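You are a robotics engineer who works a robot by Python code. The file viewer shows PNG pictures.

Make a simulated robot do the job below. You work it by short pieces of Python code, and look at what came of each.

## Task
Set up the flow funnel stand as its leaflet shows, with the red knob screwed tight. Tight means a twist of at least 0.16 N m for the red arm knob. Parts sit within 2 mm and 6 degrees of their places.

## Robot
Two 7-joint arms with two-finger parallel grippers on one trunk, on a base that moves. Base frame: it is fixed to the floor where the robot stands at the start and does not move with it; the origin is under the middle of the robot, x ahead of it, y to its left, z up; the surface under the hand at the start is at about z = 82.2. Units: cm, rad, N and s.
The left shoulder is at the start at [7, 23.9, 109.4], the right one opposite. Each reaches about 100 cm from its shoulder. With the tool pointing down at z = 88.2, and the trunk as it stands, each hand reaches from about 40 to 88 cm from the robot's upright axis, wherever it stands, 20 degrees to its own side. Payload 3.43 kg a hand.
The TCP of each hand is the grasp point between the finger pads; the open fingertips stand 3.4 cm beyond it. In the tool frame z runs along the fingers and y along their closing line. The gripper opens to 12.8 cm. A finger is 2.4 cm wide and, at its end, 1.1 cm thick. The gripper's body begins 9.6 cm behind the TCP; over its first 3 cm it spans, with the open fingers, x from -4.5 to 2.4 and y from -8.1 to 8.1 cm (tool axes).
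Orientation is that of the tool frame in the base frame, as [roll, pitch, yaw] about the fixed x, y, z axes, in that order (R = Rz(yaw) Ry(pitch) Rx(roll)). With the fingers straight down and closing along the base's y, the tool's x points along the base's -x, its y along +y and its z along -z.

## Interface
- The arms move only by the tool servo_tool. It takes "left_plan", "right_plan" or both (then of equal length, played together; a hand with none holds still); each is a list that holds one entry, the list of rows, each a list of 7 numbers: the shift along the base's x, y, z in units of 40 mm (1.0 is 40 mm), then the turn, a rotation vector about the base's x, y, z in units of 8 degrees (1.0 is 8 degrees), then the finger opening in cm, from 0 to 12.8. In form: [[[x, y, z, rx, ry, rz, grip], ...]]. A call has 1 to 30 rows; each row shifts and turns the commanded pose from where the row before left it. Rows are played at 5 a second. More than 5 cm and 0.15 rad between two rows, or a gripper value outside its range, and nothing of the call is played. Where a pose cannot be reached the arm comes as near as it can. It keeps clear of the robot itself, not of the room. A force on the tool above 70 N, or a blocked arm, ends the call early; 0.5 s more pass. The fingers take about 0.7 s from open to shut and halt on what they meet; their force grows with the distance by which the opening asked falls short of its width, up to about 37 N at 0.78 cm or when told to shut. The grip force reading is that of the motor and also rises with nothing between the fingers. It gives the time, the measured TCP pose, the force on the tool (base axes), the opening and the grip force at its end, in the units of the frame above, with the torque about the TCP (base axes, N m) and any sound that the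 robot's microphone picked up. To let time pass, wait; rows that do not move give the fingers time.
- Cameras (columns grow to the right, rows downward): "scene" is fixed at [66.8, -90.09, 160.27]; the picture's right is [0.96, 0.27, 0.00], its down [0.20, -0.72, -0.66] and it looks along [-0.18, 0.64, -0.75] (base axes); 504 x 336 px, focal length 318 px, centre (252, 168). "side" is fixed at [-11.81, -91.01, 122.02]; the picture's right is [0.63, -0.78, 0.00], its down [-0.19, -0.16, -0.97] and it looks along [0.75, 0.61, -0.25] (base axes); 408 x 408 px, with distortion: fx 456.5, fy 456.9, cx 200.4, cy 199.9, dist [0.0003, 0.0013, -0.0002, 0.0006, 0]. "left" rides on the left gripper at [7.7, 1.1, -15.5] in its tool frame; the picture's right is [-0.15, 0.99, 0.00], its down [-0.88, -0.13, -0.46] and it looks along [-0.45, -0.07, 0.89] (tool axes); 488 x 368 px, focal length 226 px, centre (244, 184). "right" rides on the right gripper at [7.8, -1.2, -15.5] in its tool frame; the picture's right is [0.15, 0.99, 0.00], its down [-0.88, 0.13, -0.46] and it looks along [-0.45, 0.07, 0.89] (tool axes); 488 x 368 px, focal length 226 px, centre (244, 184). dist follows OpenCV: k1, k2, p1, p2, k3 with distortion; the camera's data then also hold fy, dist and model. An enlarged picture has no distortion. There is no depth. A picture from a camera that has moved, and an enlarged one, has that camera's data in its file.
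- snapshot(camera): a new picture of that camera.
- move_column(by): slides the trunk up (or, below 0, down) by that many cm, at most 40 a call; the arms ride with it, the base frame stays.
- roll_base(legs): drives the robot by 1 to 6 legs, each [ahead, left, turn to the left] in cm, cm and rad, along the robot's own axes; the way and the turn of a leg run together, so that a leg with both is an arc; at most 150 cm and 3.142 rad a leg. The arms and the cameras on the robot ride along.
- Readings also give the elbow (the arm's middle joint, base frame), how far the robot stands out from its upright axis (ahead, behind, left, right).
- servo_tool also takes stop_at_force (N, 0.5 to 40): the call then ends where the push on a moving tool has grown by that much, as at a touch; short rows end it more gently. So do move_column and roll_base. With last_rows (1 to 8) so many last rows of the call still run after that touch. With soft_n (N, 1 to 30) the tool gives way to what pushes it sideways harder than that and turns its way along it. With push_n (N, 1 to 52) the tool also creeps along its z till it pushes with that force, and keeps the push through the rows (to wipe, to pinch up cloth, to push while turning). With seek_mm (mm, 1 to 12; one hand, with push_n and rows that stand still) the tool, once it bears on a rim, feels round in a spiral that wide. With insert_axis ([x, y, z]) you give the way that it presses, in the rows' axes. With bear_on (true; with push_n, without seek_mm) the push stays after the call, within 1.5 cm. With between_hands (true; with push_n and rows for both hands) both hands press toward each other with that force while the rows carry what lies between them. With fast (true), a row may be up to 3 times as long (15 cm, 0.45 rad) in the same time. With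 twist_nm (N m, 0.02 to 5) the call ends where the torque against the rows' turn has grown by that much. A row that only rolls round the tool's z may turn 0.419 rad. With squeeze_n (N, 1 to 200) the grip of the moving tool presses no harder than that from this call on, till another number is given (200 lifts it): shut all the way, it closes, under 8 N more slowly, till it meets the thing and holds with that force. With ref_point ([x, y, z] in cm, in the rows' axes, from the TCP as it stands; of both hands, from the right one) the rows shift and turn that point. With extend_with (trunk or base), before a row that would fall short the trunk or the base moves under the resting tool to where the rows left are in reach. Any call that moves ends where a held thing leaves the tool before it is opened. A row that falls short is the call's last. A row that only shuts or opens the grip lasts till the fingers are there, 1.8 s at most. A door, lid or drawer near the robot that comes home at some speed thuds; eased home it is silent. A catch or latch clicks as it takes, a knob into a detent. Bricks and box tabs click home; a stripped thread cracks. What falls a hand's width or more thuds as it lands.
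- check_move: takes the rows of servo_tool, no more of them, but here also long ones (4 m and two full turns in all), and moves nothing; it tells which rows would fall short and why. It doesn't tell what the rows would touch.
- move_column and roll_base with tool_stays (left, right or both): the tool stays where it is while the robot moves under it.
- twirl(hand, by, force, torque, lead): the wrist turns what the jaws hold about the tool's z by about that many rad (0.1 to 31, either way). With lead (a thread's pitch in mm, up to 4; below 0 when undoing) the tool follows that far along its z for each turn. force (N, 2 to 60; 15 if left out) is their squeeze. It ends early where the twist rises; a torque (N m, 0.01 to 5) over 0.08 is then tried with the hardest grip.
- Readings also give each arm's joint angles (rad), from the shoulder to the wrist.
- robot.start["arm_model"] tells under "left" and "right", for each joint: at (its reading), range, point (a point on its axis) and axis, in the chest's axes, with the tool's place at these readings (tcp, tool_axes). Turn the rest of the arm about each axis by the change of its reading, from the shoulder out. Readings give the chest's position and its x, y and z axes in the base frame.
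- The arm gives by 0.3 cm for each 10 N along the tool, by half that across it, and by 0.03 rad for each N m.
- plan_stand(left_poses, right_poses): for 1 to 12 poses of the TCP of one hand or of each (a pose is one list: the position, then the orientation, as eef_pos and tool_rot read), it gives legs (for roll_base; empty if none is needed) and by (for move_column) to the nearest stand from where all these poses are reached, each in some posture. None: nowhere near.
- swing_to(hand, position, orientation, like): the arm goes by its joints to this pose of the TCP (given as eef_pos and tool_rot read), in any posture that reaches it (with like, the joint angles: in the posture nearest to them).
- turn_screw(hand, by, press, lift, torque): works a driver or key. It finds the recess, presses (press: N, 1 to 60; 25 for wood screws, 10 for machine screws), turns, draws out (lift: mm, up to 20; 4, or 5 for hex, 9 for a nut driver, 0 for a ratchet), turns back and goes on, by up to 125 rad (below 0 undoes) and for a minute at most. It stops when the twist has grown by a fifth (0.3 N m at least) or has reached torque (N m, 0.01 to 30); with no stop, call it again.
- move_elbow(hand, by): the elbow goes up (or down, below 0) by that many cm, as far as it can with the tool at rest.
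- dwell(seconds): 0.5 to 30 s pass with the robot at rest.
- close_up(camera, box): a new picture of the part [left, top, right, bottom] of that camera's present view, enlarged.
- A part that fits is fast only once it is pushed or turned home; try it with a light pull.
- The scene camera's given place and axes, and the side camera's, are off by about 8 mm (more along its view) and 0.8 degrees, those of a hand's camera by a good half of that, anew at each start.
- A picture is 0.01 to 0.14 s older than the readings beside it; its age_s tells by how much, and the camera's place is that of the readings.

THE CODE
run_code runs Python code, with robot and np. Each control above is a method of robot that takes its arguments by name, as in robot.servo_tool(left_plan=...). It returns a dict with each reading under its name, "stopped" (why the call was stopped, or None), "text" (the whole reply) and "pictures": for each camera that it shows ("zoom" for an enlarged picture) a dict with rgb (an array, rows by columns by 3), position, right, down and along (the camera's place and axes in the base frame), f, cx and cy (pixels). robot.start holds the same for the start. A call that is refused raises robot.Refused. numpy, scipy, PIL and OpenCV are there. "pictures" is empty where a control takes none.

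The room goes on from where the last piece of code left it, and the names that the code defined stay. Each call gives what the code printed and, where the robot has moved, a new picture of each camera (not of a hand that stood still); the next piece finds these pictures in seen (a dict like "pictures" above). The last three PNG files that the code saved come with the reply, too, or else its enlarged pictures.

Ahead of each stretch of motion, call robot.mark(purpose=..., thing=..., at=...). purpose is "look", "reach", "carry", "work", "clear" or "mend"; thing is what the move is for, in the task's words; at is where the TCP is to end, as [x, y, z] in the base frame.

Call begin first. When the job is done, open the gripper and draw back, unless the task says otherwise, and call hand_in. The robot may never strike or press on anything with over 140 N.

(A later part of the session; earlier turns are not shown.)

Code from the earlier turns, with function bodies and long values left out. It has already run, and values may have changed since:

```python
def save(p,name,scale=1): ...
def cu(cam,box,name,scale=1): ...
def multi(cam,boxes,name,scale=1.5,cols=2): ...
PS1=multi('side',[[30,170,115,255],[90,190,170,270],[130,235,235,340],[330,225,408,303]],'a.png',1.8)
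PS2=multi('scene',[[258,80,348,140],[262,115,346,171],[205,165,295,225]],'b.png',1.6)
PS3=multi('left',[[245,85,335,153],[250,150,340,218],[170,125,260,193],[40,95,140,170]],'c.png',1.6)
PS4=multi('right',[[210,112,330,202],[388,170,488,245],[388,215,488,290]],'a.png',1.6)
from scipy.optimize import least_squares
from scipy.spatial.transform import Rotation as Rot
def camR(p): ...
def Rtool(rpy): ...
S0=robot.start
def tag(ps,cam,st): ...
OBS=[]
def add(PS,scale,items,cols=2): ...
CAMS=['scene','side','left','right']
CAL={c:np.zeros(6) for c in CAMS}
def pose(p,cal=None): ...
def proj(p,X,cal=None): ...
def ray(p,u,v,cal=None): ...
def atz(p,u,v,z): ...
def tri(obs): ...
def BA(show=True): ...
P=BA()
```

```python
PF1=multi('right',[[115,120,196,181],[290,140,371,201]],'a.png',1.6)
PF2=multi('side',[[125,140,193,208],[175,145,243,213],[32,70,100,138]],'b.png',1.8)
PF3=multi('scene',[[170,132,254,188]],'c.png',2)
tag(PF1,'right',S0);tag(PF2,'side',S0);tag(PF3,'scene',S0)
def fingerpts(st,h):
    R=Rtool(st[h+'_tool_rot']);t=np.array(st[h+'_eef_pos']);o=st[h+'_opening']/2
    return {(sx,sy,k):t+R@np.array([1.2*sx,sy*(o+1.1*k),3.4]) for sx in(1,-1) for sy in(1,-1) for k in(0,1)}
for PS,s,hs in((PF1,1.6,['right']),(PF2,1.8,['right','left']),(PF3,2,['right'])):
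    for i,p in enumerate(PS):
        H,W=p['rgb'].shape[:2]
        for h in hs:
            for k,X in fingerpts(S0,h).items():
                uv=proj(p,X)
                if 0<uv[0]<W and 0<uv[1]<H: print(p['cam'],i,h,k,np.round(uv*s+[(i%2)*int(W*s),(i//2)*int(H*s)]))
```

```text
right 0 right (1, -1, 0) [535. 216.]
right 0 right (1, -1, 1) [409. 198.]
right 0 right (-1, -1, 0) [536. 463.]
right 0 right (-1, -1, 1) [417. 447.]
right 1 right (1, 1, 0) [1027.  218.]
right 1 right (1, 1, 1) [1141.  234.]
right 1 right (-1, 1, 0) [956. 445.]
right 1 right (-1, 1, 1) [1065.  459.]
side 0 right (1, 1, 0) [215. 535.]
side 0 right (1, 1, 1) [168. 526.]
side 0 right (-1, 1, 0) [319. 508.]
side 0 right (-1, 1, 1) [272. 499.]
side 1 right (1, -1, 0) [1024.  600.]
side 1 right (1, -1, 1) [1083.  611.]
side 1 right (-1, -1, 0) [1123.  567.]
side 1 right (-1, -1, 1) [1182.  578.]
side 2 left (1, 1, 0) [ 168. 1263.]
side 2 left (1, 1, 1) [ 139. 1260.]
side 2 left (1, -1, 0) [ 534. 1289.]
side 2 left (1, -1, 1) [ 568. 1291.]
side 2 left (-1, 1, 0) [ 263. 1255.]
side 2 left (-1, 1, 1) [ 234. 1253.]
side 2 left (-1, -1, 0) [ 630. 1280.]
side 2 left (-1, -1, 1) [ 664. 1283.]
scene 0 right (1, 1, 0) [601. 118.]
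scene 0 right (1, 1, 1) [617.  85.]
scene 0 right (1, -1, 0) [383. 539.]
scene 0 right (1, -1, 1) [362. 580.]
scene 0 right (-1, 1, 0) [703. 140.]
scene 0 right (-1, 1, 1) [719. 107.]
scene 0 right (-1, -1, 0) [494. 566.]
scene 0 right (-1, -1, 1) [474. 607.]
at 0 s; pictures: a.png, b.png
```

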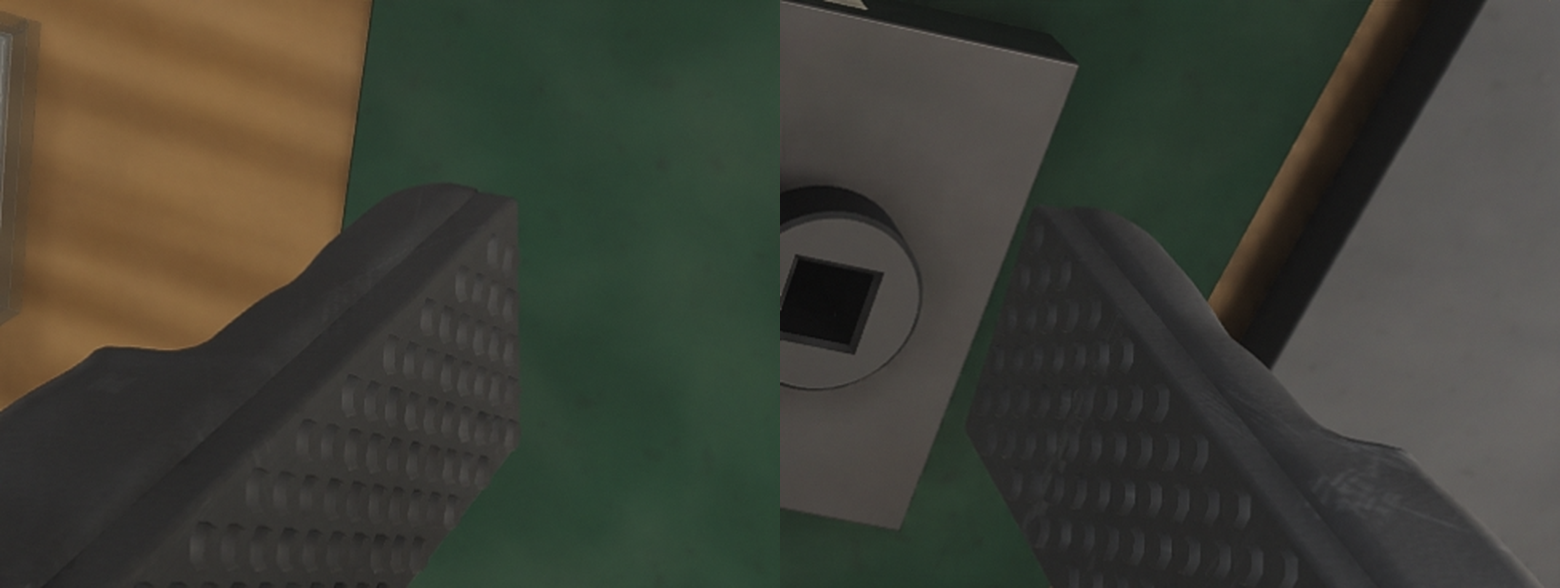

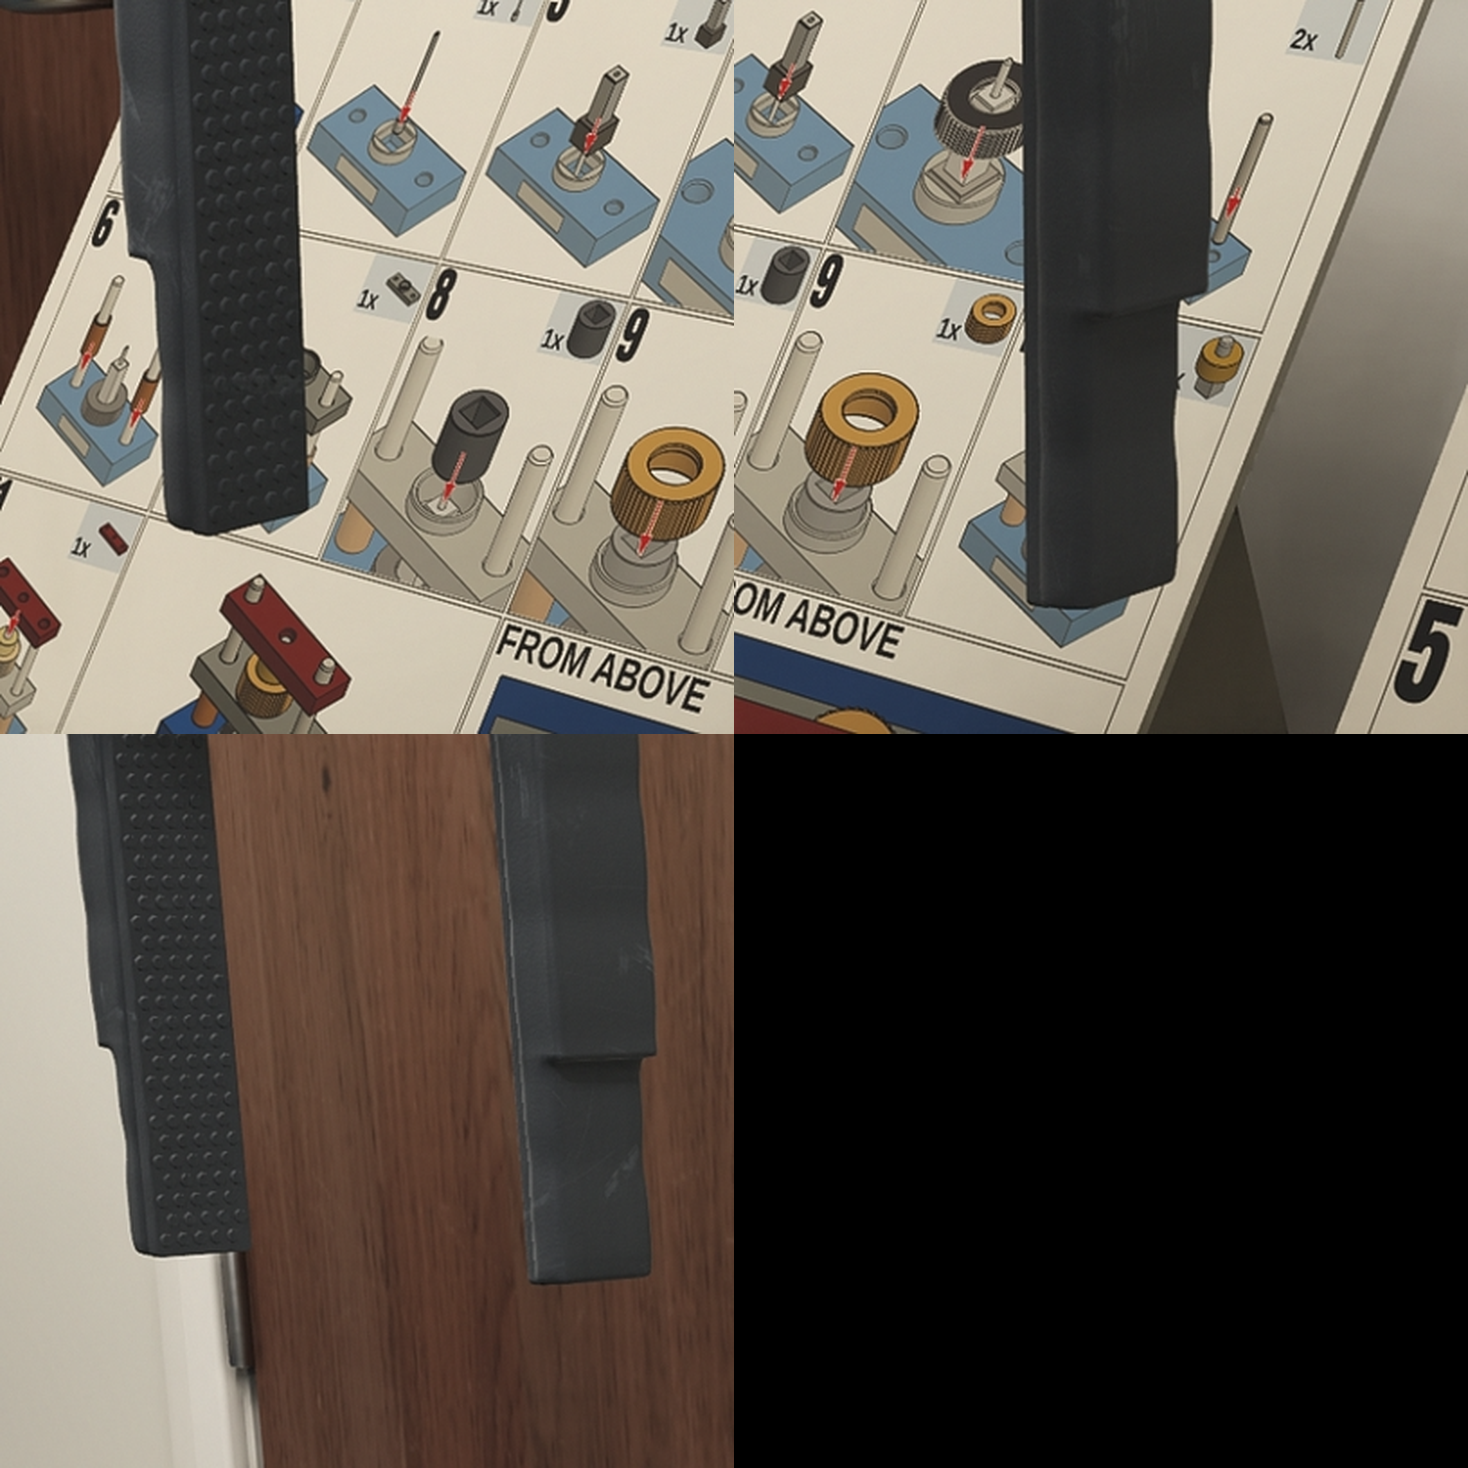

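View /workdir/runs/start0/c.png

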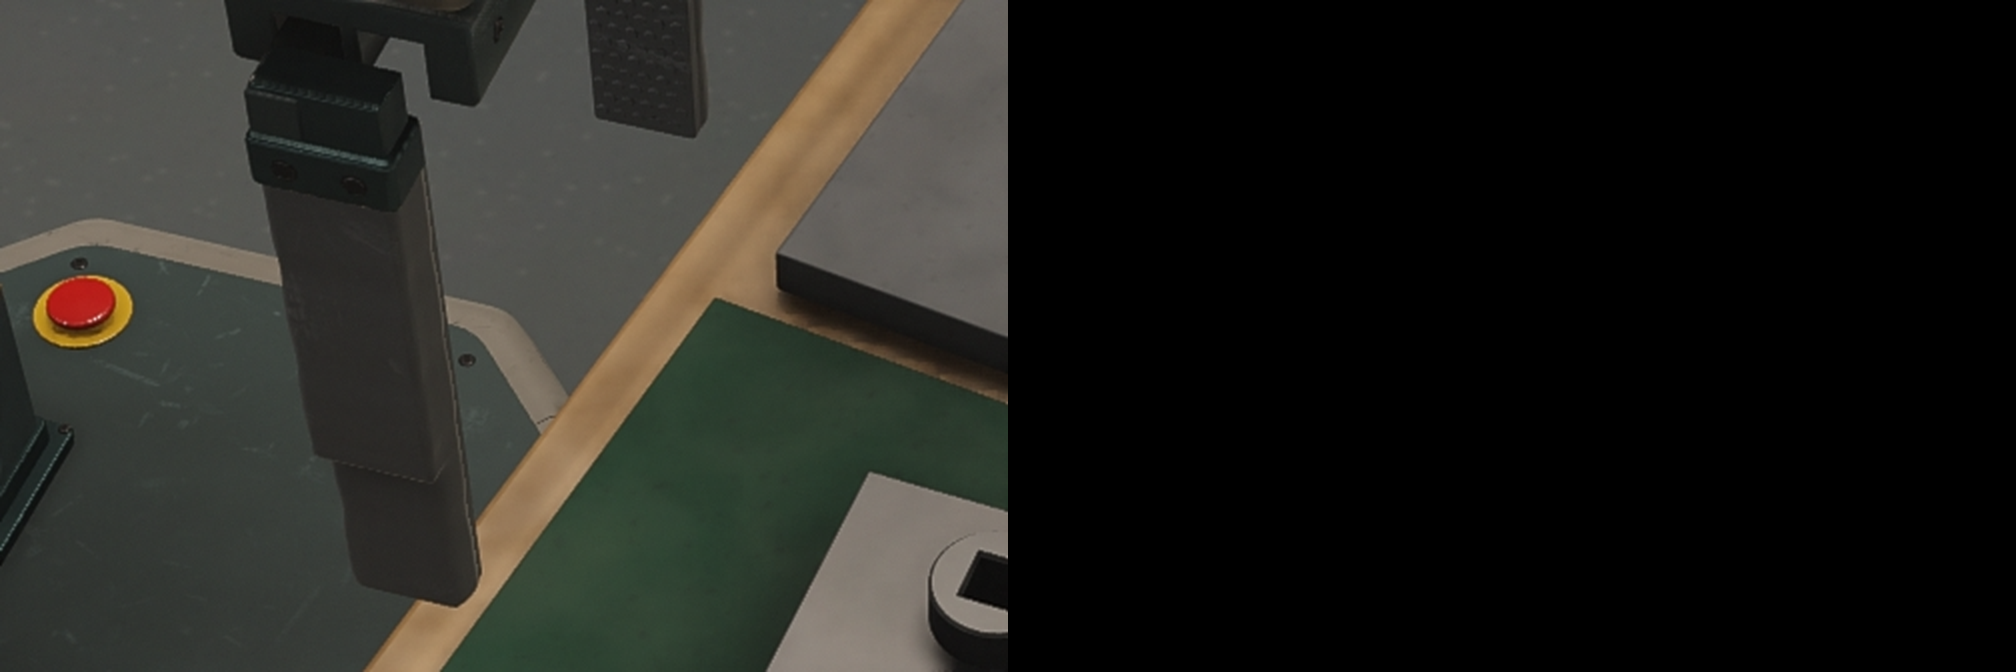

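```python
FOBS=[]
def addf(PS,scale,st,items,cols=2):
    h,w=PS[0]['rgb'].shape[:2]; W=int(w*scale);H=int(h*scale)
    for hand,sx,sy,(u,v) in items:
        k=int(v//H)*cols+int(u//W)
        FOBS.append((np.array(st[hand+'_eef_pos']),Rtool(st[hand+'_tool_rot']),st[hand+'_opening']/2,sx,sy,PS[k],((u%W)+.5)*w/W,((v%H)+.5)*h/H))
addf(PF1,1.6,S0,[('right',1,-1,(517,200)),('right',-1,-1,(519,447)),('right',1,1,(1035,206)),('right',-1,1,(965,433))])
addf(PF2,1.8,S0,[('right',1,1,(207,536)),('right',-1,1,(309,510)),('right',1,-1,(1028,603)),('left',1,1,(157,1257)),('left',-1,1,(250,1250)),('left',1,-1,(529,1283))])
addf(PF3,2,S0,[('right',1,1,(595,118)),('right',-1,1,(696,139)),('right',-1,-1,(483,571))])
FP=np.array([1.2,0,3.4])
def BA(show=True):
    global FP
    names=sorted({o[0] for o in OBS})
    X0=np.array([tri([o[1:] for o in OBS if o[0]==n]) for n in names])
    def un(x):
        return {c:x[6*i:6*i+6] for i,c in enumerate(CAMS)},{n:x[27+3*i:30+3*i] for i,n in enumerate(names)}
    def res(x):
        cal,P=un(x); r=[]; fp=x[24:27]
        for n,p,u,v in OBS: r+=list((proj(p,P[n],cal)-[u,v])/0.8)
        for t,R,o,sx,sy,p,u,v in FOBS: r+=list((proj(p,t+R@np.array([fp[0]*sx,sy*(o+fp[1]),fp[2]]),cal)-[u,v])/1.5)
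        r+=list((fp-[1.2,0,3.4])/[.03,.1,.06])
        for c in CAMS:
            s=1 if c in('scene','side') else .55
            r+=list(cal[c][:3]/(np.array([.5,.5,1.0])*s))+list(cal[c][3:]/(0.009*s))
        for g in (['p_np','p_nm','p_fm','p_fp','p_rec'],['a_np','a_nm','a_fm','a_fp','a_hole']):
            z=np.array([P[n][2] for n in g]); r+=list((z-z.mean())/.02)
        return np.array(r)
    s=least_squares(res,np.r_[np.concatenate([CAL[c] for c in CAMS]),FP,X0.ravel()],loss='soft_l1',f_scale=2)
    cal,P=un(s.x); cov=np.linalg.inv(s.jac.T@s.jac); sd=np.sqrt(np.diag(cov))
    CAL.update(cal); FP=s.x[24:27]
    if show:
        n=2*len(OBS)
        print('rms',np.sqrt(np.mean(s.fun[:n]**2))*.8,'finger',np.round(s.fun[n:n+2*len(FOBS)]*1.5,1),FP)
        for i,c in enumerate(CAMS): print(c,np.round(cal[c],4),np.round(sd[6*i:6*i+6],3))
        for i,n in enumerate(names): print(n,np.round(P[n],2),np.round(sd[27+3*i:30+3*i],2))
    return P
P=BA()
```

```text
rms 0.36884490348131566 finger [-0.1  0.2 -0.2 -0.2  0.3  0.2 -0.3 -0.2  0.2 -0.3  0.7 -0.6 -0.6  0.3 -0.2  0.3  0.5  0.1 -0.7  0.8  0.  -0.7  0.1 -0.5  0.5  0.2] [1.18438154 0.06272894 3.39900108]
scene [ 1.038  -0.211  -2.0816  0.0031  0.0041 -0.0099] [0.224 0.181 0.307 0.002 0.003 0.002]
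side [ 0.0984  0.1699  1.1561 -0.0046  0.0012  0.0098] [0.141 0.17  0.283 0.002 0.002 0.002]
left [-0.2999 -0.1671 -0.091   0.0134 -0.0069  0.0014] [0.177 0.16  0.104 0.003 0.002 0.001]
right [ 0.1874  0.076   0.2675 -0.0028 -0.0031  0.0018] [0.046 0.064 0.093 0.003 0.002 0.001]
a_boss [54.51 12.31 87.17] [0.11 0.17 0.14]
a_fm [55.28  1.48 85.55] [0.1  0.13 0.13]
a_fp [57.39 13.42 85.55] [0.12 0.17 0.13]
a_hole [53.12  4.72 85.54] [0.1  0.14 0.13]
a_nm [50.07  2.36 85.55] [0.09 0.14 0.13]
a_np [52.16 14.31 85.55] [0.1  0.17 0.13]
cup [56.99 -5.33 87.99] [0.09 0.11 0.12]
fun [ 62.01 -13.86  87.03] [0.1  0.08 0.12]
knob [71.78  3.58 85.27] [0.15 0.13 0.15]
p_boss [ 51.84 -30.41  85.6 ] [0.06 0.05 0.11]
p_fm [ 55.89 -43.16  84.21] [0.07 0.05 0.11]
p_fp [ 57.02 -27.33  84.22] [0.08 0.05 0.11]
p_nm [ 46.03 -42.46  84.21] [0.06 0.04 0.11]
p_np [ 47.17 -26.63  84.2 ] [0.06 0.05 0.11]
p_rec [ 51.26 -38.09  84.22] [0.06 0.04 0.11]
tip [67.39 10.53 96.4 ] [0.14 0.16 0.12]
at 0 s; pictures: none, as the robot has not moved
```

```python
def px(PS,scale,u,v,cols=2):
    h,w=PS[0]['rgb'].shape[:2]; W=int(w*scale);H=int(h*scale)
    k=int(v//H)*cols+int(u//W); return PS[k],((u%W)+.5)*w/W,((v%H)+.5)*h/H
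def rz(ax,o):
    c,d=ray(*o); t=(ax[:2]-c[:2])@d[:2]/(d[:2]@d[:2]); X=c+t*d
    return round(float(np.linalg.norm(X[:2]-ax[:2])),2),round(float(X[2]),2)
for n,l in dict(cup=[(575,472),(690,463),(583,615),(697,606)],tip=[(516,183),(598,179),(531,386),(611,381),(522,101),(582,102),(548,48),(537,70),(562,70),(573,432)],a_boss=[(142,411),(248,405)],a_nm=[(270,560),(271,590),(271,620)],knob=[(997,236),(1103,231),(999,266),(1103,261),(1018,280)],fun=[(1116,365),(1322,355),(1119,409),(1324,399),(1143,440),(1302,433),(1176,486),(1273,483)],p_boss=[(180,941),(302,937)],p_rec=[(369,1058),(493,1055)],p_nm=[(433,1234)]).items():
    print(n,[rz(P[n],px(PS1,1.8,*q)) for q in l])
print('plate sq',[np.round(atz(*px(PS4,1.6,*q),P['p_boss'][2])-P['p_boss'],2) for q in [(529,355),(589,366),(571,421),(512,410),(533,359),(584,369),(568,416),(518,407)]])
print('arm sq',[np.round(atz(*px(PS3,1.6,*q),P['a_boss'][2])-P['a_boss'],2) for q in [(567,261),(630,263),(621,326),(558,325)]])
print('arm hole',[np.round(np.linalg.norm(atz(*px(PS3,1.6,*q),P['a_hole'][2])-P['a_hole']),2) for q in [(150,270),(341,265),(250,171),(243,368)]])
print('leaflet2 foot',[np.round(atz(*px(PS3,1.6,*q),82.4),1) for q in [(790,486),(1479,497)]])
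sc=dict(S0['pictures']['scene'],cam='scene');sd_=dict(S0['pictures']['side'],cam='side')
print('leaflet1 foot',atz(sc,304,198,82.4),atz(sc,249,333,82.4),'top',tri([(sc,384,157),(sd_,260,138)]),'l2 top',tri([(sc,396,141),(sd_,243,134)]))
def rpy(yaw): return [np.pi,0,float((np.pi+yaw+np.pi)%(2*np.pi)-np.pi)]
poses=[[57,-5.3,89]+rpy(0),[51.3,-38.1,89]+rpy(0),[67.4,10.5,92]+rpy(0),[67.4,10.5,104]+rpy(0),[54.5,12.3,88]+rpy(np.radians(80)),[71.8,3.6,87.5]+rpy(0),[51.8,-30.4,102]+rpy(0)]
print(robot.plan_stand(right_poses=poses)['text'])
print(robot.plan_stand(left_poses=poses)['text'])
```

```text
cup [(1.58, 88.0), (1.61, 88.02), (1.63, 83.75), (1.55, 83.74)]
tip [(1.31, 92.08), (1.28, 92.05), (1.3, 85.24), (1.26, 85.21), (0.94, 94.77), (0.94, 94.63), (0.01, 96.46), (0.4, 95.76), (0.38, 95.71), (0.07, 83.55)]
a_boss [(1.52, 87.23), (1.57, 87.09)]
a_nm [(0.04, 85.54), (0.0, 84.65), (0.08, 83.76)]
knob [(1.62, 85.14), (1.59, 85.1), (1.61, 84.18), (1.55, 84.14), (1.06, 83.69)]
fun [(2.68, 87.11), (2.7, 87.1), (2.66, 85.9), (2.71, 85.88), (2.07, 84.99), (2.1, 84.95), (1.27, 83.65), (1.28, 83.59)]
p_boss [(1.76, 85.61), (1.78, 85.57)]
p_rec [(1.73, 84.24), (1.69, 84.26)]
p_nm [(0.02, 82.43)]
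plate sq [array([-0.86, -0.82,  0.  ]), array([-0.77,  0.85,  0.  ]), array([0.89, 0.78, 0.  ]), array([ 0.8, -0.9,  0. ]), array([-0.76, -0.69,  0.  ]), array([-0.67,  0.74,  0.  ]), array([0.75, 0.66, 0.  ]), array([ 0.68, -0.75,  0.  ])]
arm sq [array([-0.8 , -0.59,  0.  ]), array([-0.55,  0.81,  0.  ]), array([0.83, 0.6 , 0.  ]), array([ 0.59, -0.82,  0.  ])]
arm hole [np.float64(2.21), np.float64(2.23), np.float64(2.17), np.float64(2.29)]
leaflet2 foot [array([75.5, -2.7, 82.4]), array([78.9, 17.7, 82.4])]
leaflet1 foot [ 68.1574295  -30.13371295  82.4       ] [ 62.63173535 -71.60541532  82.4       ] top [ 84.17830402 -32.58553332 108.1094692 ] l2 top [ 86.8927689  -26.03084042 108.29172885]
legs: [[7.5, 0.0, 0.0], [0.0, 0.0, 0.262]]
by: 0.0
legs: [[7.5, -7.5, 0.0], [0.0, 0.0, -0.262]]
by: 0.0
at 0 s; pictures: scene, side
```

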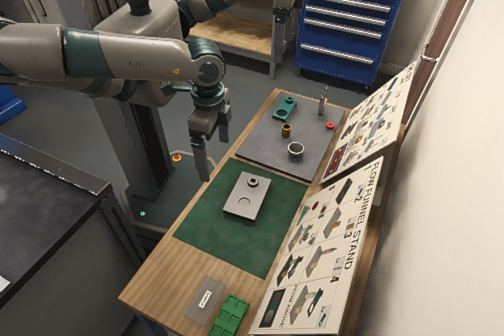

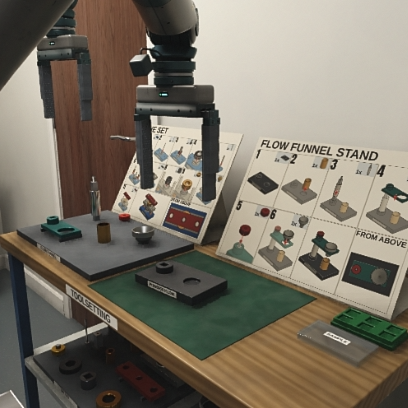

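```python
ST=dict(S0)
def Rz(yaw): return Rtool(rpy(yaw))
def longrow(h,pos,yaw,frm=None):
    p0=np.array(ST[h+'_eef_pos']) if frm is None else np.array(frm[0]);R0=Rtool(ST[h+'_tool_rot']) if frm is None else Rz(frm[1])
    return list((np.array(pos)-p0)/4)+list(Rot.from_matrix(Rz(yaw)@R0.T).as_rotvec()/np.radians(8))+[12.8]
T={'cup':([57,-5.3,89],0),'rec':([51.3,-38.1,89],0),'post':([67.4,10.5,92],-10),'postup':([67.4,10.5,98],-10),'postin':([51.8,-30.4,93],-4),'arm+':([54.5,12.3,87.5],80),'arm-':([54.5,12.3,87.5],-100),'armon+':([51.8,-30.4,101],86),'armon-':([51.8,-30.4,101],-94),'knob':([71.8,3.6,87.5],0),'knobon':([51.8,-30.4,101],0),'fun':([62,-13.9,89],0),'funon':([51.3,-38.1,101],0)}
for h in('right','left'):
    for n,(pos,y) in T.items():
        r=robot.check_move(**{h+'_plan':[[[float(v) for v in longrow(h,pos,np.radians(y))]]]})
        print(h,n,r['text'].replace('\n',' | '),'||',robot.plan_stand(**{h+'_poses':[pos+rpy(np.radians(y))]})['text'].replace('\n',' '))
print(r.keys())
```

```text
right cup right hand would fall short: row 1 (row 1: joint 1, 2 at its end (1 is at the shoulder); short by 10.0 cm and 0.0 rad; the last pose is in reach with the trunk moved by 5.0 cm; with extend_with the robot looks for a place from which the rows are in reach) || legs: [] by: 10.0
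right rec every row is in reach || legs: [] by: 0.0
right post right hand would fall short: row 1 (row 1: joint 1, 2 at its end (1 is at the shoulder); short by 27.9 cm and 0.087 rad; another posture of the arm reaches the last pose; with extend_with the robot looks for a place from which the rows are in reach) || legs: [[7.5, 7.5, 0.0]] by: 0.0
right postup right hand would fall short: row 1 (row 1: joint 1, 2 at its end (1 is at the shoulder); short by 27.4 cm and 0.087 rad; the last pose is in reach with the trunk moved by 5.0 cm; with extend_with the robot looks for a place from which the rows are in reach) || legs: [[7.5, 7.5, 0.0]] by: 10.0
right postin every row is in reach || legs: [] by: 0.0
right arm+ right hand would fall short: row 1 (row 1: the arm would meet the other arm; short by 27.3 cm and 0.663 rad; the last pose is in reach with the trunk moved by 5.0 cm; with extend_with the robot looks for a place from which the rows are in reach) || legs: [] by: 10.0
right arm- right hand would fall short: row 1 (row 1: the arm would meet the other arm; short by 27.3 cm and 0.838 rad; the last pose is in reach with the trunk moved by 5.0 cm; with extend_with the robot looks for a place from which the rows are in reach) || legs: [] by: 10.0
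right armon+ every row is in reach || legs: [] by: 0.0
right armon- every row is in reach || legs: [] by: 0.0
right knob right hand would fall short: row 1 (row 1: joint 1, 2 at its end (1 is at the shoulder); short by 24.8 cm and 0.0 rad; another posture of the arm reaches the last pose; with extend_with the robot looks for a place from which the rows are in reach) || legs: [[7.5, 7.5, 0.0]] by: 0.0
right knobon every row is in reach || legs: [] by: 0.0
right fun right hand would fall short: row 1 (row 1: joint 1, 2 at its end (1 is at the shoulder); short by 4.8 cm and 0.0 rad; another posture of the arm reaches the last pose; with extend_with the robot looks for a place from which the rows are in reach) || legs: [] by: 0.0
right funon every row is in reach || legs: [] by: 0.0
left cup every row is in reach || legs: [] by: 0.0
left rec left hand would fall short: row 1 (row 1: joint 2 at its end (1 is at the shoulder); short by 11.0 cm and 0.0 rad; no clear posture reaches the last pose from here; it does with the base 0.0 cm ahead and -10.0 to the left; it does with the tool turned by [-0.524, 0.0, 0.0] rad about the base axes; with extend_with the robot looks for a place from which the rows are in reach) || legs: [[7.5, -7.5, 0.0], [0.0, 0.0, -0.262]] by: 0.0
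left post every row is in reach || legs: [] by: 0.0
left postup every row is in reach || legs: [[7.5, 0.0, 0.0]] by: 0.0
left postin left hand would fall short: row 1 (row 1: joint 2 at its end (1 is at the shoulder); short by 1.3 cm and 0.0 rad; no clear posture reaches the last pose from here; it does with the base -7.1 cm ahead and -7.1 to the left; it does with the tool turned by [-0.262, 0.017, 0.0] rad about the base axes; with extend_with the robot looks for a place from which the rows are in reach) || legs: [[7.5, -7.5, 0.0]] by: 0.0
left arm+ every row is in reach || legs: [] by: 0.0
left arm- left hand would fall short: row 1 (row 1: joint 7 at its end (1 is at the shoulder); short by 7.9 cm and 0.436 rad; another posture of the arm reaches the last pose; with extend_with the robot looks for a place from which the rows are in reach) || legs: [] by: 0.0
left armon+ left hand would fall short: row 1 (row 1: the arm would meet the robot's body; short by 3.0 cm and 0.14 rad; no clear posture reaches the last pose from here; it does with the base 0.0 cm ahead and -10.0 to the left; it does with the tool turned by [-0.192, -0.175, 0.0] rad about the base axes; with extend_with the robot looks for a place from which the rows are in reach) || legs: [[7.5, -7.5, 0.0]] by: 0.0
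left armon- left hand would fall short: row 1 (row 1: joint 7 at its end (1 is at the shoulder); short by 6.0 cm and 0.297 rad; no clear posture reaches the last pose from here; it does with the base 0.0 cm ahead and -10.0 to the left; it does with the tool turned by [-0.192, -0.175, 0.0] rad about the base axes; with extend_with the robot looks for a place from which the rows are in reach) || legs: [[7.5, -7.5, 0.0]] by: 0.0
left knob every row is in reach || legs: [[7.5, 0.0, 0.0]] by: 0.0
left knobon left hand would fall short: row 1 (row 1: joint 2 at its end (1 is at the shoulder); short by 2.3 cm and 0.0 rad; no clear posture reaches the last pose from here; it does with the base 0.0 cm ahead and -10.0 to the left; it does with the tool turned by [-0.262, 0.0, 0.0] rad about the base axes; with extend_with the robot looks for a place from which the rows are in reach) || legs: [[7.5, -7.5, 0.0]] by: 0.0
left fun every row is in reach || legs: [[7.5, 0.0, 0.0]] by: 0.0
left funon left hand would fall short: row 1 (row 1: joint 2 at its end (1 is at the shoulder); short by 11.2 cm and 0.0 rad; no clear posture reaches the last pose from here; it does with the base 0.0 cm ahead and -10.0 to the left; it does with the tool turned by [-0.524, 0.0, 0.0] rad about the base axes; with extend_with the robot looks for a place from which the rows are in reach) || legs: [[7.5, -7.5, 0.0], [0.0, 0.0, -0.262]] by: 10.0
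dict_keys(['stopped', 'text', 'left hand would fall short', 'pictures'])
at 0 s; pictures: scene, side
```

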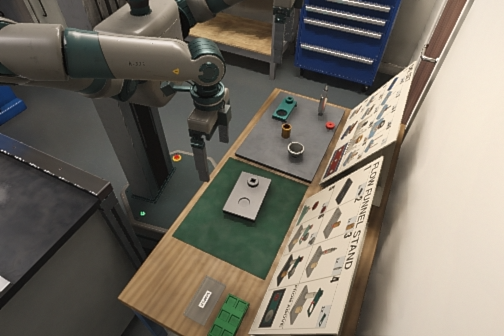

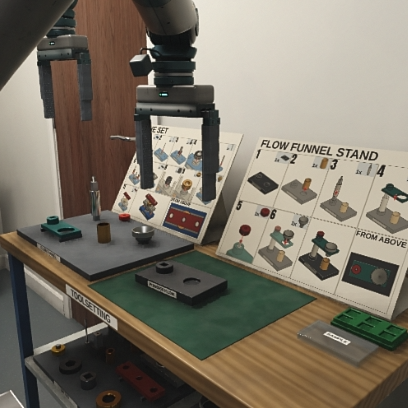

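```python
def toframe(pos,yaw,b):
    c,s=np.cos(b[2]),np.sin(b[2]); d=np.array(pos,float)-[b[0],b[1],b[3]]
    return np.array([c*d[0]+s*d[1],-s*d[0]+c*d[1],d[2]]),np.radians(yaw)-b[2]
def seqcheck(h,seq,b):
    rows=[];frm=None
    for pos,y in seq:
        q=toframe(pos,y,b); rows.append([float(v) for v in longrow(h,q[0],q[1],frm)]); frm=q
    return robot.check_move(**{h+'_plan':[rows]})['text']
def SEQ(a): return [T['cup'],T['rec'],([67.4,10.5,103],-10),T['post'],([51.8,-30.4,103],-4),T['arm'+a],([51.8,-30.4,103],T['armon'+a][1]),([71.8,3.6,95],0),T['knob']]
for b in [(5,20,0,0),(5,25,0,0),(5,30,0,0),(5,35,0,0),(0,30,0,0),(0,35,0,0),(5,30,0,10),(5,20,.26,0),(0,20,.3,0),(5,15,.35,0),(0,10,.5,0),(0,0,.6,0)]:
    for a in '+-':
        print(b,a,seqcheck('right',SEQ(a),b)[:170])
print('floor', [np.round(atz(sc,*q,0),0) for q in [(272,80),(297,74),(366,95),(215,52)]])
print('bench right',[np.round(atz(sc,*q,85),0) for q in [(110,195),(0,133),(0,305)]])
print('table edge',[np.round(atz(sc,*q,82.2),0) for q in [(118,298),(275,88)]])
lf=dict(S0['pictures']['left'],cam='left');rt=dict(S0['pictures']['right'],cam='right')
multi('scene',[[90,110,270,250],[100,0,330,130]],'a.png',1.5)
```

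```text
(5, 20, 0, 0) + right hand would fall short: row 3, 4, 5, 6, 7, 8, 9 (row 3: joint 1, 2 at its end (1 is at the shoulder); short by 7.4 cm and 0.035 rad; another posture of the arm reach
(5, 20, 0, 0) - right hand would fall short: row 3, 4, 5, 6, 7, 8, 9 (row 3: joint 1, 2 at its end (1 is at the shoulder); short by 7.4 cm and 0.035 rad; another posture of the arm reach
(5, 25, 0, 0) + right hand would fall short: row 3, 4, 6, 8, 9 (row 3: joint 1, 2 at its end (1 is at the shoulder); short by 3.2 cm and 0.017 rad; another posture of the arm reaches the
(5, 25, 0, 0) - right hand would fall short: row 3, 4, 6, 7, 8, 9 (row 3: joint 1, 2 at its end (1 is at the shoulder); short by 3.2 cm and 0.017 rad; another posture of the arm reaches 
(5, 30, 0, 0) + every row is in reach
(5, 30, 0, 0) - right hand would fall short: row 6 (row 6: joint 2, 7 at its end (1 is at the shoulder); short by 0.9 cm and 0.035 rad; another posture of the arm reaches the last pose; 
(5, 35, 0, 0) + every row is in reach
(5, 35, 0, 0) - every row is in reach
(0, 30, 0, 0) + right hand would fall short: row 3, 4, 8, 9 (row 3: joint 1, 2 at its end (1 is at the shoulder); short by 2.6 cm and 0.017 rad; another posture of the arm reaches the la
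(0, 30, 0, 0) - right hand would fall short: row 3, 4, 8, 9 (row 3: joint 1, 2 at its end (1 is at the shoulder); short by 2.6 cm and 0.017 rad; another posture of the arm reaches the la
(0, 35, 0, 0) + right hand would fall short: row 9 (row 9: joint 1, 2 at its end (1 is at the shoulder); short by 2.5 cm and 0.0 rad; another posture of the arm reaches the last pose; wi
(0, 35, 0, 0) - right hand would fall short: row 9 (row 9: joint 1, 2 at its end (1 is at the shoulder); short by 2.6 cm and 0.0 rad; another posture of the arm reaches the last pose; wi
(5, 30, 0, 10) + right hand would fall short: row 4, 6, 8, 9 (row 4: joint 1, 2 at its end (1 is at the shoulder); short by 7.4 cm and 0.0 rad; another posture of the arm reaches the last
(5, 30, 0, 10) - right hand would fall short: row 4, 6, 7, 9 (row 4: joint 1, 2 at its end (1 is at the shoulder); short by 7.4 cm and 0.0 rad; another posture of the arm reaches the last
(5, 20, 0.26, 0) + every row is in reach
(5, 20, 0.26, 0) - right hand would fall short: row 6, 7 (row 6: joint 2, 7 at its end (1 is at the shoulder); short by 4.9 cm and 0.175 rad; another posture of the arm reaches the last pos
(0, 20, 0.3, 0) + every row is in reach
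(0, 20, 0.3, 0) - right hand would fall short: row 6 (row 6: joint 2, 7 at its end (1 is at the shoulder); short by 2.4 cm and 0.087 rad; another posture of the arm reaches the last pose; 
(5, 15, 0.35, 0) + every row is in reach
(5, 15, 0.35, 0) - right hand would fall short: row 6, 7 (row 6: joint 2, 7 at its end (1 is at the shoulder); short by 6.8 cm and 0.244 rad; another posture of the arm reaches the last pos
(0, 10, 0.5, 0) + every row is in reach
(0, 10, 0.5, 0) - right hand would fall short: row 6, 7 (row 6: joint 2, 7 at its end (1 is at the shoulder); short by 5.8 cm and 0.209 rad; another posture of the arm reaches the last pos
(0, 0, 0.6, 0) + right hand would fall short: row 7, 8 (row 7: joint 1, 6 at its end (1 is at the shoulder); short by 6.3 cm and 0.017 rad; another posture of the arm reaches the last pos
(0, 0, 0.6, 0) - right hand would fall short: row 6, 7 (row 6: joint 2, 7 at its end (1 is at the shoulder); short by 8.6 cm and 0.314 rad; another posture of the arm reaches the last pos
floor [array([ 18., 156.,   0.]), array([ 37., 172.,   0.]), array([101., 157.,   0.]), array([-49., 187.,   0.])]
bench right [array([ 12., -48.,  85.]), array([-41., -35.,  85.]), array([  6., -83.,  85.])]
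table edge [array([ 30., -73.,  82.]), array([46., 25., 82.])]
at 0 s; pictures: scene, side, a.png
```

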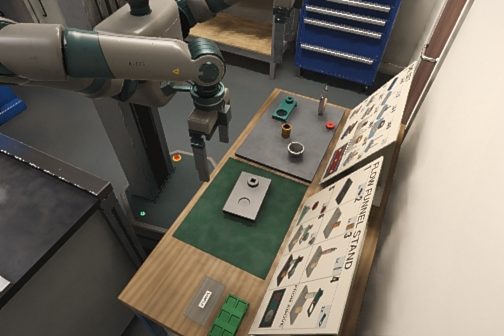

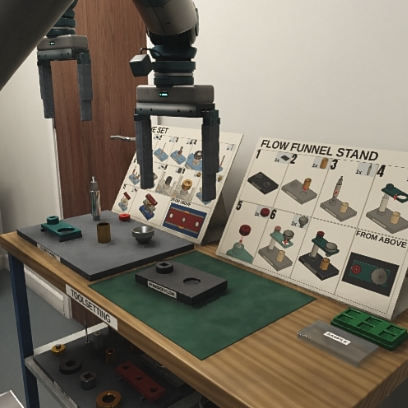

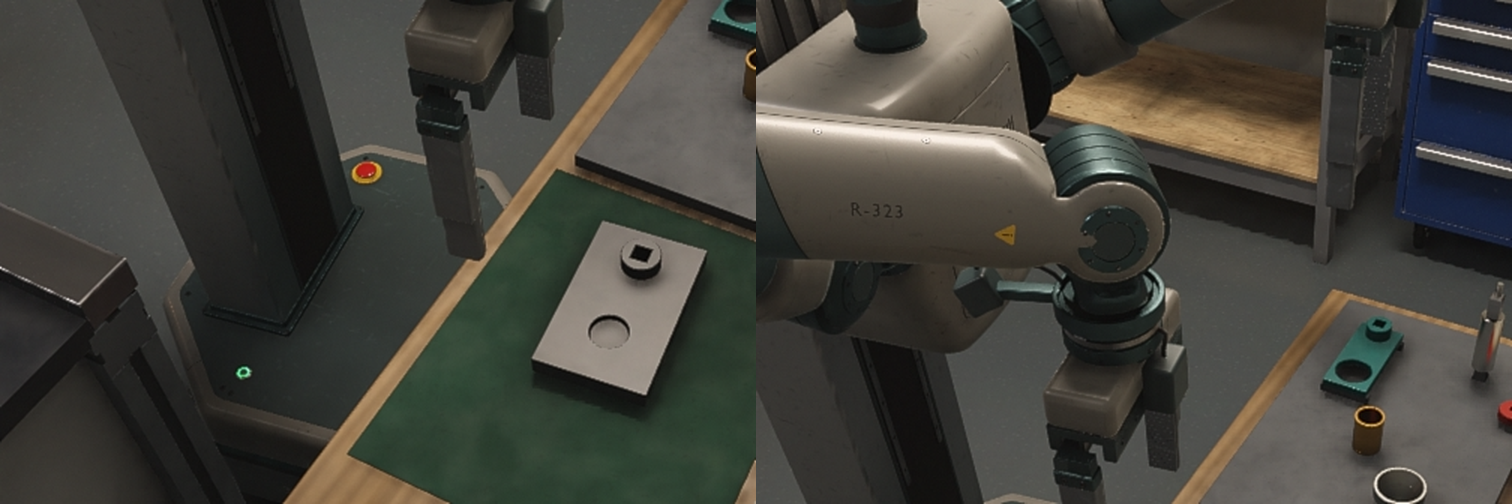

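```python
print('base corners',tri([(lf,212,30),(rt,322,58)]),tri([(lf,262,25),(rt,378,62)]))
S1=[T['cup'],([51.3,-38.1,92],0),T['rec'],([51.3,-38.1,96],0),([70,14,103],-10),([70,14,92],-10),([51.8,-30.4,103],-4),([54.5,15,87],80),([51.8,-30.4,106],86)]
S2=[([75,7,95],0),([75,7,87],0),([51.8,-30.4,104],0),([51.8,-30.4,101],90),([51.8,-30.4,101],0),([51.8,-30.4,101],-90),T['fun'],([51.3,-38.1,106],-4),([51.3,-38.1,110],-4)]
for b in [(4,27,.2,0),(4,25,.2,0),(2,25,.25,0),(5,30,.12,0)]:
    print(b,seqcheck('right',S1,b)[:200],'|',seqcheck('right',S2,b)[:200])
```

```text
base corners [ 28.08983946 -11.27648779  19.66932469] [28.14119282  9.58461403 22.09977903]
(4, 27, 0.2, 0) right hand would fall short: row 7, 8, 9 (row 7: joint 6 at its end (1 is at the shoulder); short by 7.2 cm and 0.017 rad; another posture of the arm reaches the last pose; with extend_with the robot  | every row is in reach
(4, 25, 0.2, 0) right hand would fall short: row 7, 8, 9 (row 7: joint 6 at its end (1 is at the shoulder); short by 6.0 cm and 0.017 rad; another posture of the arm reaches the last pose; with extend_with the robot  | every row is in reach
(2, 25, 0.25, 0) right hand would fall short: row 7, 8, 9 (row 7: joint 6 at its end (1 is at the shoulder); short by 8.2 cm and 0.017 rad; another posture of the arm reaches the last pose; with extend_with the robot  | every row is in reach
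(5, 30, 0.12, 0) right hand would fall short: row 7 (row 7: joint 6 at its end (1 is at the shoulder); short by 2.1 cm and 0.0 rad; another posture of the arm reaches the last pose; with extend_with the robot looks fo | every row is in reach
at 0 s; pictures: scene, side
```

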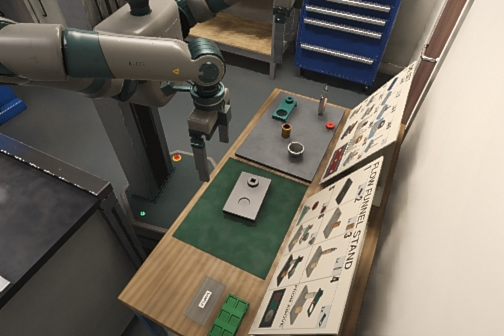

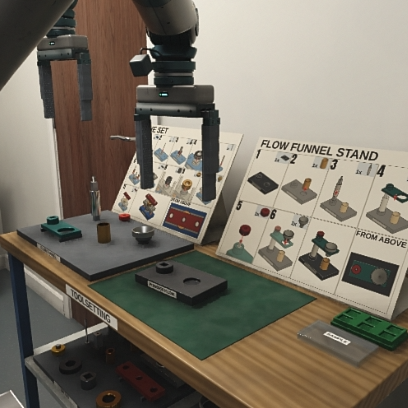

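```python
AM=robot.start['arm_model']['right']
qa=np.array(AM['at']);RG=np.array(AM['range']);PT=np.array(AM['point']);AX=np.array(AM['axis']);AX/=np.linalg.norm(AX,axis=1)[:,None]
TA=np.array(AM['tool_axes']).T
def rod(a,t):
    K=np.array([[0,-a[2],a[1]],[a[2],0,-a[0]],[-a[1],a[0],0]]);return np.eye(3)+np.sin(t)*K+(1-np.cos(t))*K@K
def FK(q):
    R=np.eye(3);t=np.zeros(3);ps=[];axs=[]
    for i in range(7):
        ps.append(R@PT[i]+t);axs.append(R@AX[i])
        Ri=rod(AX[i],q[i]-qa[i]); t=t+R@(PT[i]-Ri@PT[i]); R=R@Ri
    p=R@AM['tcp']+t; ps=np.array(ps);axs=np.array(axs)
    return p,R@TA,np.vstack([np.cross(axs,p-ps).T,axs.T*30]),ps
CH=np.array(S0['chest position'])
def IK(q,pos,R,it=40,center=0):
    q=q.copy();mid=RG.mean(1);half=(RG[:,1]-RG[:,0])/2
    for k in range(it):
        p,Rc,J,ps=FK(q); e=np.r_[pos-p,Rot.from_matrix(R@Rc.T).as_rotvec()*30]
        n=np.linalg.norm(e)
        if n>4:e*=4/n
        Jp=J.T@np.linalg.inv(J@J.T+.5*np.eye(6)); dq=Jp@e
        if center and k<it-3:
            g=np.exp(-6*(q-RG[:,0]))-np.exp(-6*(RG[:,1]-q)); g/=np.linalg.norm(g)+1e-9
            dq+=center*(np.eye(7)-np.linalg.pinv(J)@J)@g
        q+=dq
    return q,n,ps[3]
KEY=['cup','rec','post','postup','postin','arm+','armon+','knob','knobon','fun','funon']
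for b in [(4,27,.2,0),(5,33,.1,0),(5,33,.1,-8),(5,33,.1,8),(6,35,0,0)]:
    q=qa.copy();print(b)
    for n in KEY:
        pos,y=toframe(*T[n],b); q,e,el=IK(q,pos-CH,Rz(y),80,.1)
        print('  ',n,np.round(q,2),round(e,2),'m',np.round(np.min(np.minimum(q-RG[:,0],RG[:,1]-q)),2),np.round(el+CH))
```

```text
(4, 27, 0.2, 0)
   cup [-0.59  2.04  0.41  2.15  1.79 -1.18  0.97] 0.0 m 0.36 [ 21. -62. 125.]
   rec [-0.84  1.31  1.14  1.69  1.43 -1.87  0.08] 0.0 m 0.13 [  2. -66. 103.]
   post [-0.95  2.42  0.81  1.82  1.97 -1.18  1.22] 0.0 m 0.14 [ 36. -50. 127.]
   postup [-0.9   2.4   0.89  1.79  2.02 -1.31  1.19] 0.0 m 0.16 [ 34. -51. 129.]
   postin [-0.85  1.37  1.19  1.87  1.54 -1.93  0.4 ] 0.0 m 0.08 [  4. -67. 105.]
   arm+ [-0.93  2.39  0.77  2.25  1.76 -1.05  0.06] 0.0 m 0.18 [ 35. -52. 127.]
   armon+ [-0.81  1.45  1.33  1.81  1.62 -2.09 -1.15] 0.0 m -0.09 [  6. -67. 108.]
   knob [-0.97  2.39  0.65  1.68  2.   -1.08  0.82] 0.0 m 0.17 [ 35. -52. 126.]
   knobon [-0.73  1.45  1.26  1.81  1.61 -2.1   0.35] 0.0 m -0.1 [  6. -67. 107.]
   fun [-0.53  1.98  0.31  1.91  1.83 -1.22  0.66] 0.0 m 0.59 [ 19. -63. 123.]
   funon [ 0.45  2.05 -0.61  1.62  2.   -1.46 -0.03] 0.0 m 0.51 [  1. -63. 127.]
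(5, 33, 0.1, 0)
   cup [-0.63  2.06  0.43  2.07  1.82 -1.17  0.8 ] 0.0 m 0.45 [ 22. -61. 125.]
   rec [-0.65  1.45  0.87  1.5   1.46 -1.78 -0.06] 0.0 m 0.23 [  7. -67. 106.]
   post [-0.96  2.44  0.82  1.79  1.97 -1.18  1.1 ] 0.0 m 0.13 [ 36. -50. 127.]
   postup [-0.91  2.42  0.9   1.75  2.02 -1.32  1.08] 0.0 m 0.15 [ 35. -50. 129.]
   postin [-0.65  1.48  0.93  1.71  1.54 -1.85  0.24] 0.0 m 0.15 [  8. -67. 107.]
   arm+ [-0.91  2.37  0.75  2.23  1.77 -1.05 -0.08] 0.0 m 0.19 [ 34. -52. 127.]
   armon+ [-0.28  1.55  0.72  1.65  1.59 -2.01 -1.33] 0.0 m -0.01 [ 10. -67. 110.]
   knob [-1.    2.42  0.67  1.62  2.02 -1.09  0.69] 0.0 m 0.14 [ 37. -51. 125.]
   knobon [-0.12  1.55  0.56  1.65  1.59 -2.02  0.18] 0.0 m -0.01 [ 10. -67. 110.]
   fun [-0.64  2.05  0.36  1.79  1.89 -1.19  0.49] 0.0 m 0.51 [ 22. -61. 124.]
   funon [ 0.14  2.01 -0.35  1.42  2.03 -1.46 -0.18] 0.0 m 0.55 [  8. -63. 127.]
(5, 33, 0.1, -8)
   cup [-0.51  2.06  0.51  2.03  1.94 -1.35  0.75] 0.0 m 0.49 [ 20. -61. 127.]
   rec [-0.54  1.51  0.92  1.46  1.47 -1.95 -0.07] 0.0 m 0.06 [  9. -67. 108.]
   post [-0.9   2.42  0.93  1.73  2.04 -1.36  1.07] 0.0 m 0.15 [ 35. -50. 129.]
   postup [-0.85  2.42  1.01  1.66  2.09 -1.49  1.04] 0.0 m 0.14 [ 34. -50. 131.]
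   postin [-0.35  1.55  0.79  1.65  1.59 -2.01  0.25] 0.0 m -0.0 [ 10. -67. 110.]
   arm+ [-0.81  2.33  0.87  2.2   1.94 -1.22 -0.16] 0.0 m 0.24 [ 31. -53. 130.]
   armon+ [ 0.14  2.11 -0.19  1.54  2.11 -1.56 -1.52] 0.0 m 0.44 [  7. -61. 131.]
   knob [-0.93  2.39  0.78  1.59  2.05 -1.28  0.68] 0.0 m 0.17 [ 35. -51. 127.]
   knobon [ 0.14  2.11 -0.19  1.54  2.11 -1.56 -0.02] 0.0 m 0.44 [  7. -61. 131.]
   fun [-0.52  2.05  0.43  1.75  1.96 -1.37  0.46] 0.0 m 0.52 [ 20. -61. 126.]
   funon [ 0.08  2.11 -0.25  1.31  2.13 -1.57 -0.25] 0.0 m 0.43 [  8. -61. 131.]
(5, 33, 0.1, 8)
   cup [-0.78  2.13  0.33  2.06  1.71 -0.94  0.85] 0.0 m 0.37 [ 26. -60. 124.]
   rec [ 0.18  1.76 -0.58  1.5   1.8  -1.2  -0.09] 0.0 m 0.81 [  8. -66. 116.]
   post [ 1.73  0.83 -1.85  1.8   1.64 -1.39  1.22] 0.0 m 0.62 [ 38. -54. 113.]
   postup [ 1.87  0.83 -1.89  1.8   1.75 -1.43  1.2 ] 0.0 m 0.57 [ 37. -53. 118.]
   postin [ 1.28  1.66 -1.34  1.73  1.59 -1.52  0.24] 0.0 m 0.49 [  6. -67. 110.]
   arm+ [ 1.58  0.94 -1.78  2.22  1.45 -1.41 -0.  ] 0.0 m 0.3 [ 35. -57. 109.]
   armon+ [ 1.49  1.64 -1.3   1.71  1.6  -1.75 -1.33] 0.0 m 0.25 [  7. -67. 110.]
   knob [ 1.61  0.89 -1.81  1.61  1.59 -1.36  0.82] 0.0 m 0.64 [ 37. -55. 110.]
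   knobon [ 1.55  1.64 -1.36  1.71  1.6  -1.76  0.17] 0.0 m 0.25 [  7. -67. 110.]
   fun [ 1.61  1.32 -1.75  1.79  1.55 -1.43  0.57] 0.0 m 0.58 [ 21. -65. 109.]
   funon [ 1.4   1.65 -1.22  1.49  1.57 -1.75 -0.06] 0.0 m 0.26 [  7. -67. 111.]
(6, 35, 0, 0)
   cup [-0.74  2.16  0.52  2.01  1.86 -1.12  0.73] 0.0 m 0.4 [ 26. -59. 126.]
   rec [-0.28  1.86 -0.03  1.42  1.9  -1.32 -0.15] 0.0 m 0.69 [ 13. -65. 120.]
   post [-1.02  2.51  0.89  1.74  1.98 -1.2   1.05] 0.0 m 0.05 [ 39. -47. 127.]
   postup [-0.97  2.5   0.98  1.7   2.02 -1.33  1.03] 0.0 m 0.07 [ 38. -48. 128.]
   postin [-0.18  1.91 -0.03  1.64  1.9  -1.35  0.13] 0.0 m 0.65 [ 13. -64. 123.]
   arm+ [-0.97  2.44  0.81  2.19  1.78 -1.05 -0.14] 0.0 m 0.13 [ 36. -50. 127.]
   armon+ [-0.11  2.01 -0.    1.58  2.01 -1.46 -1.49] 0.0 m 0.55 [ 12. -63. 127.]
   knob [-1.07  2.51  0.75  1.56  2.03 -1.11  0.64] 0.0 m 0.06 [ 39. -48. 125.]
   knobon [-0.11  2.01 -0.    1.58  2.01 -1.46  0.01] 0.0 m 0.55 [ 12. -63. 127.]
   fun [-0.77  2.16  0.45  1.73  1.96 -1.14  0.42] 0.0 m 0.39 [ 26. -59. 126.]
   funon [-0.17  2.   -0.04  1.34  2.04 -1.47 -0.22] 0.0 m 0.54 [ 13. -63. 127.]
at 0 s; pictures: none, as the robot has not moved
```

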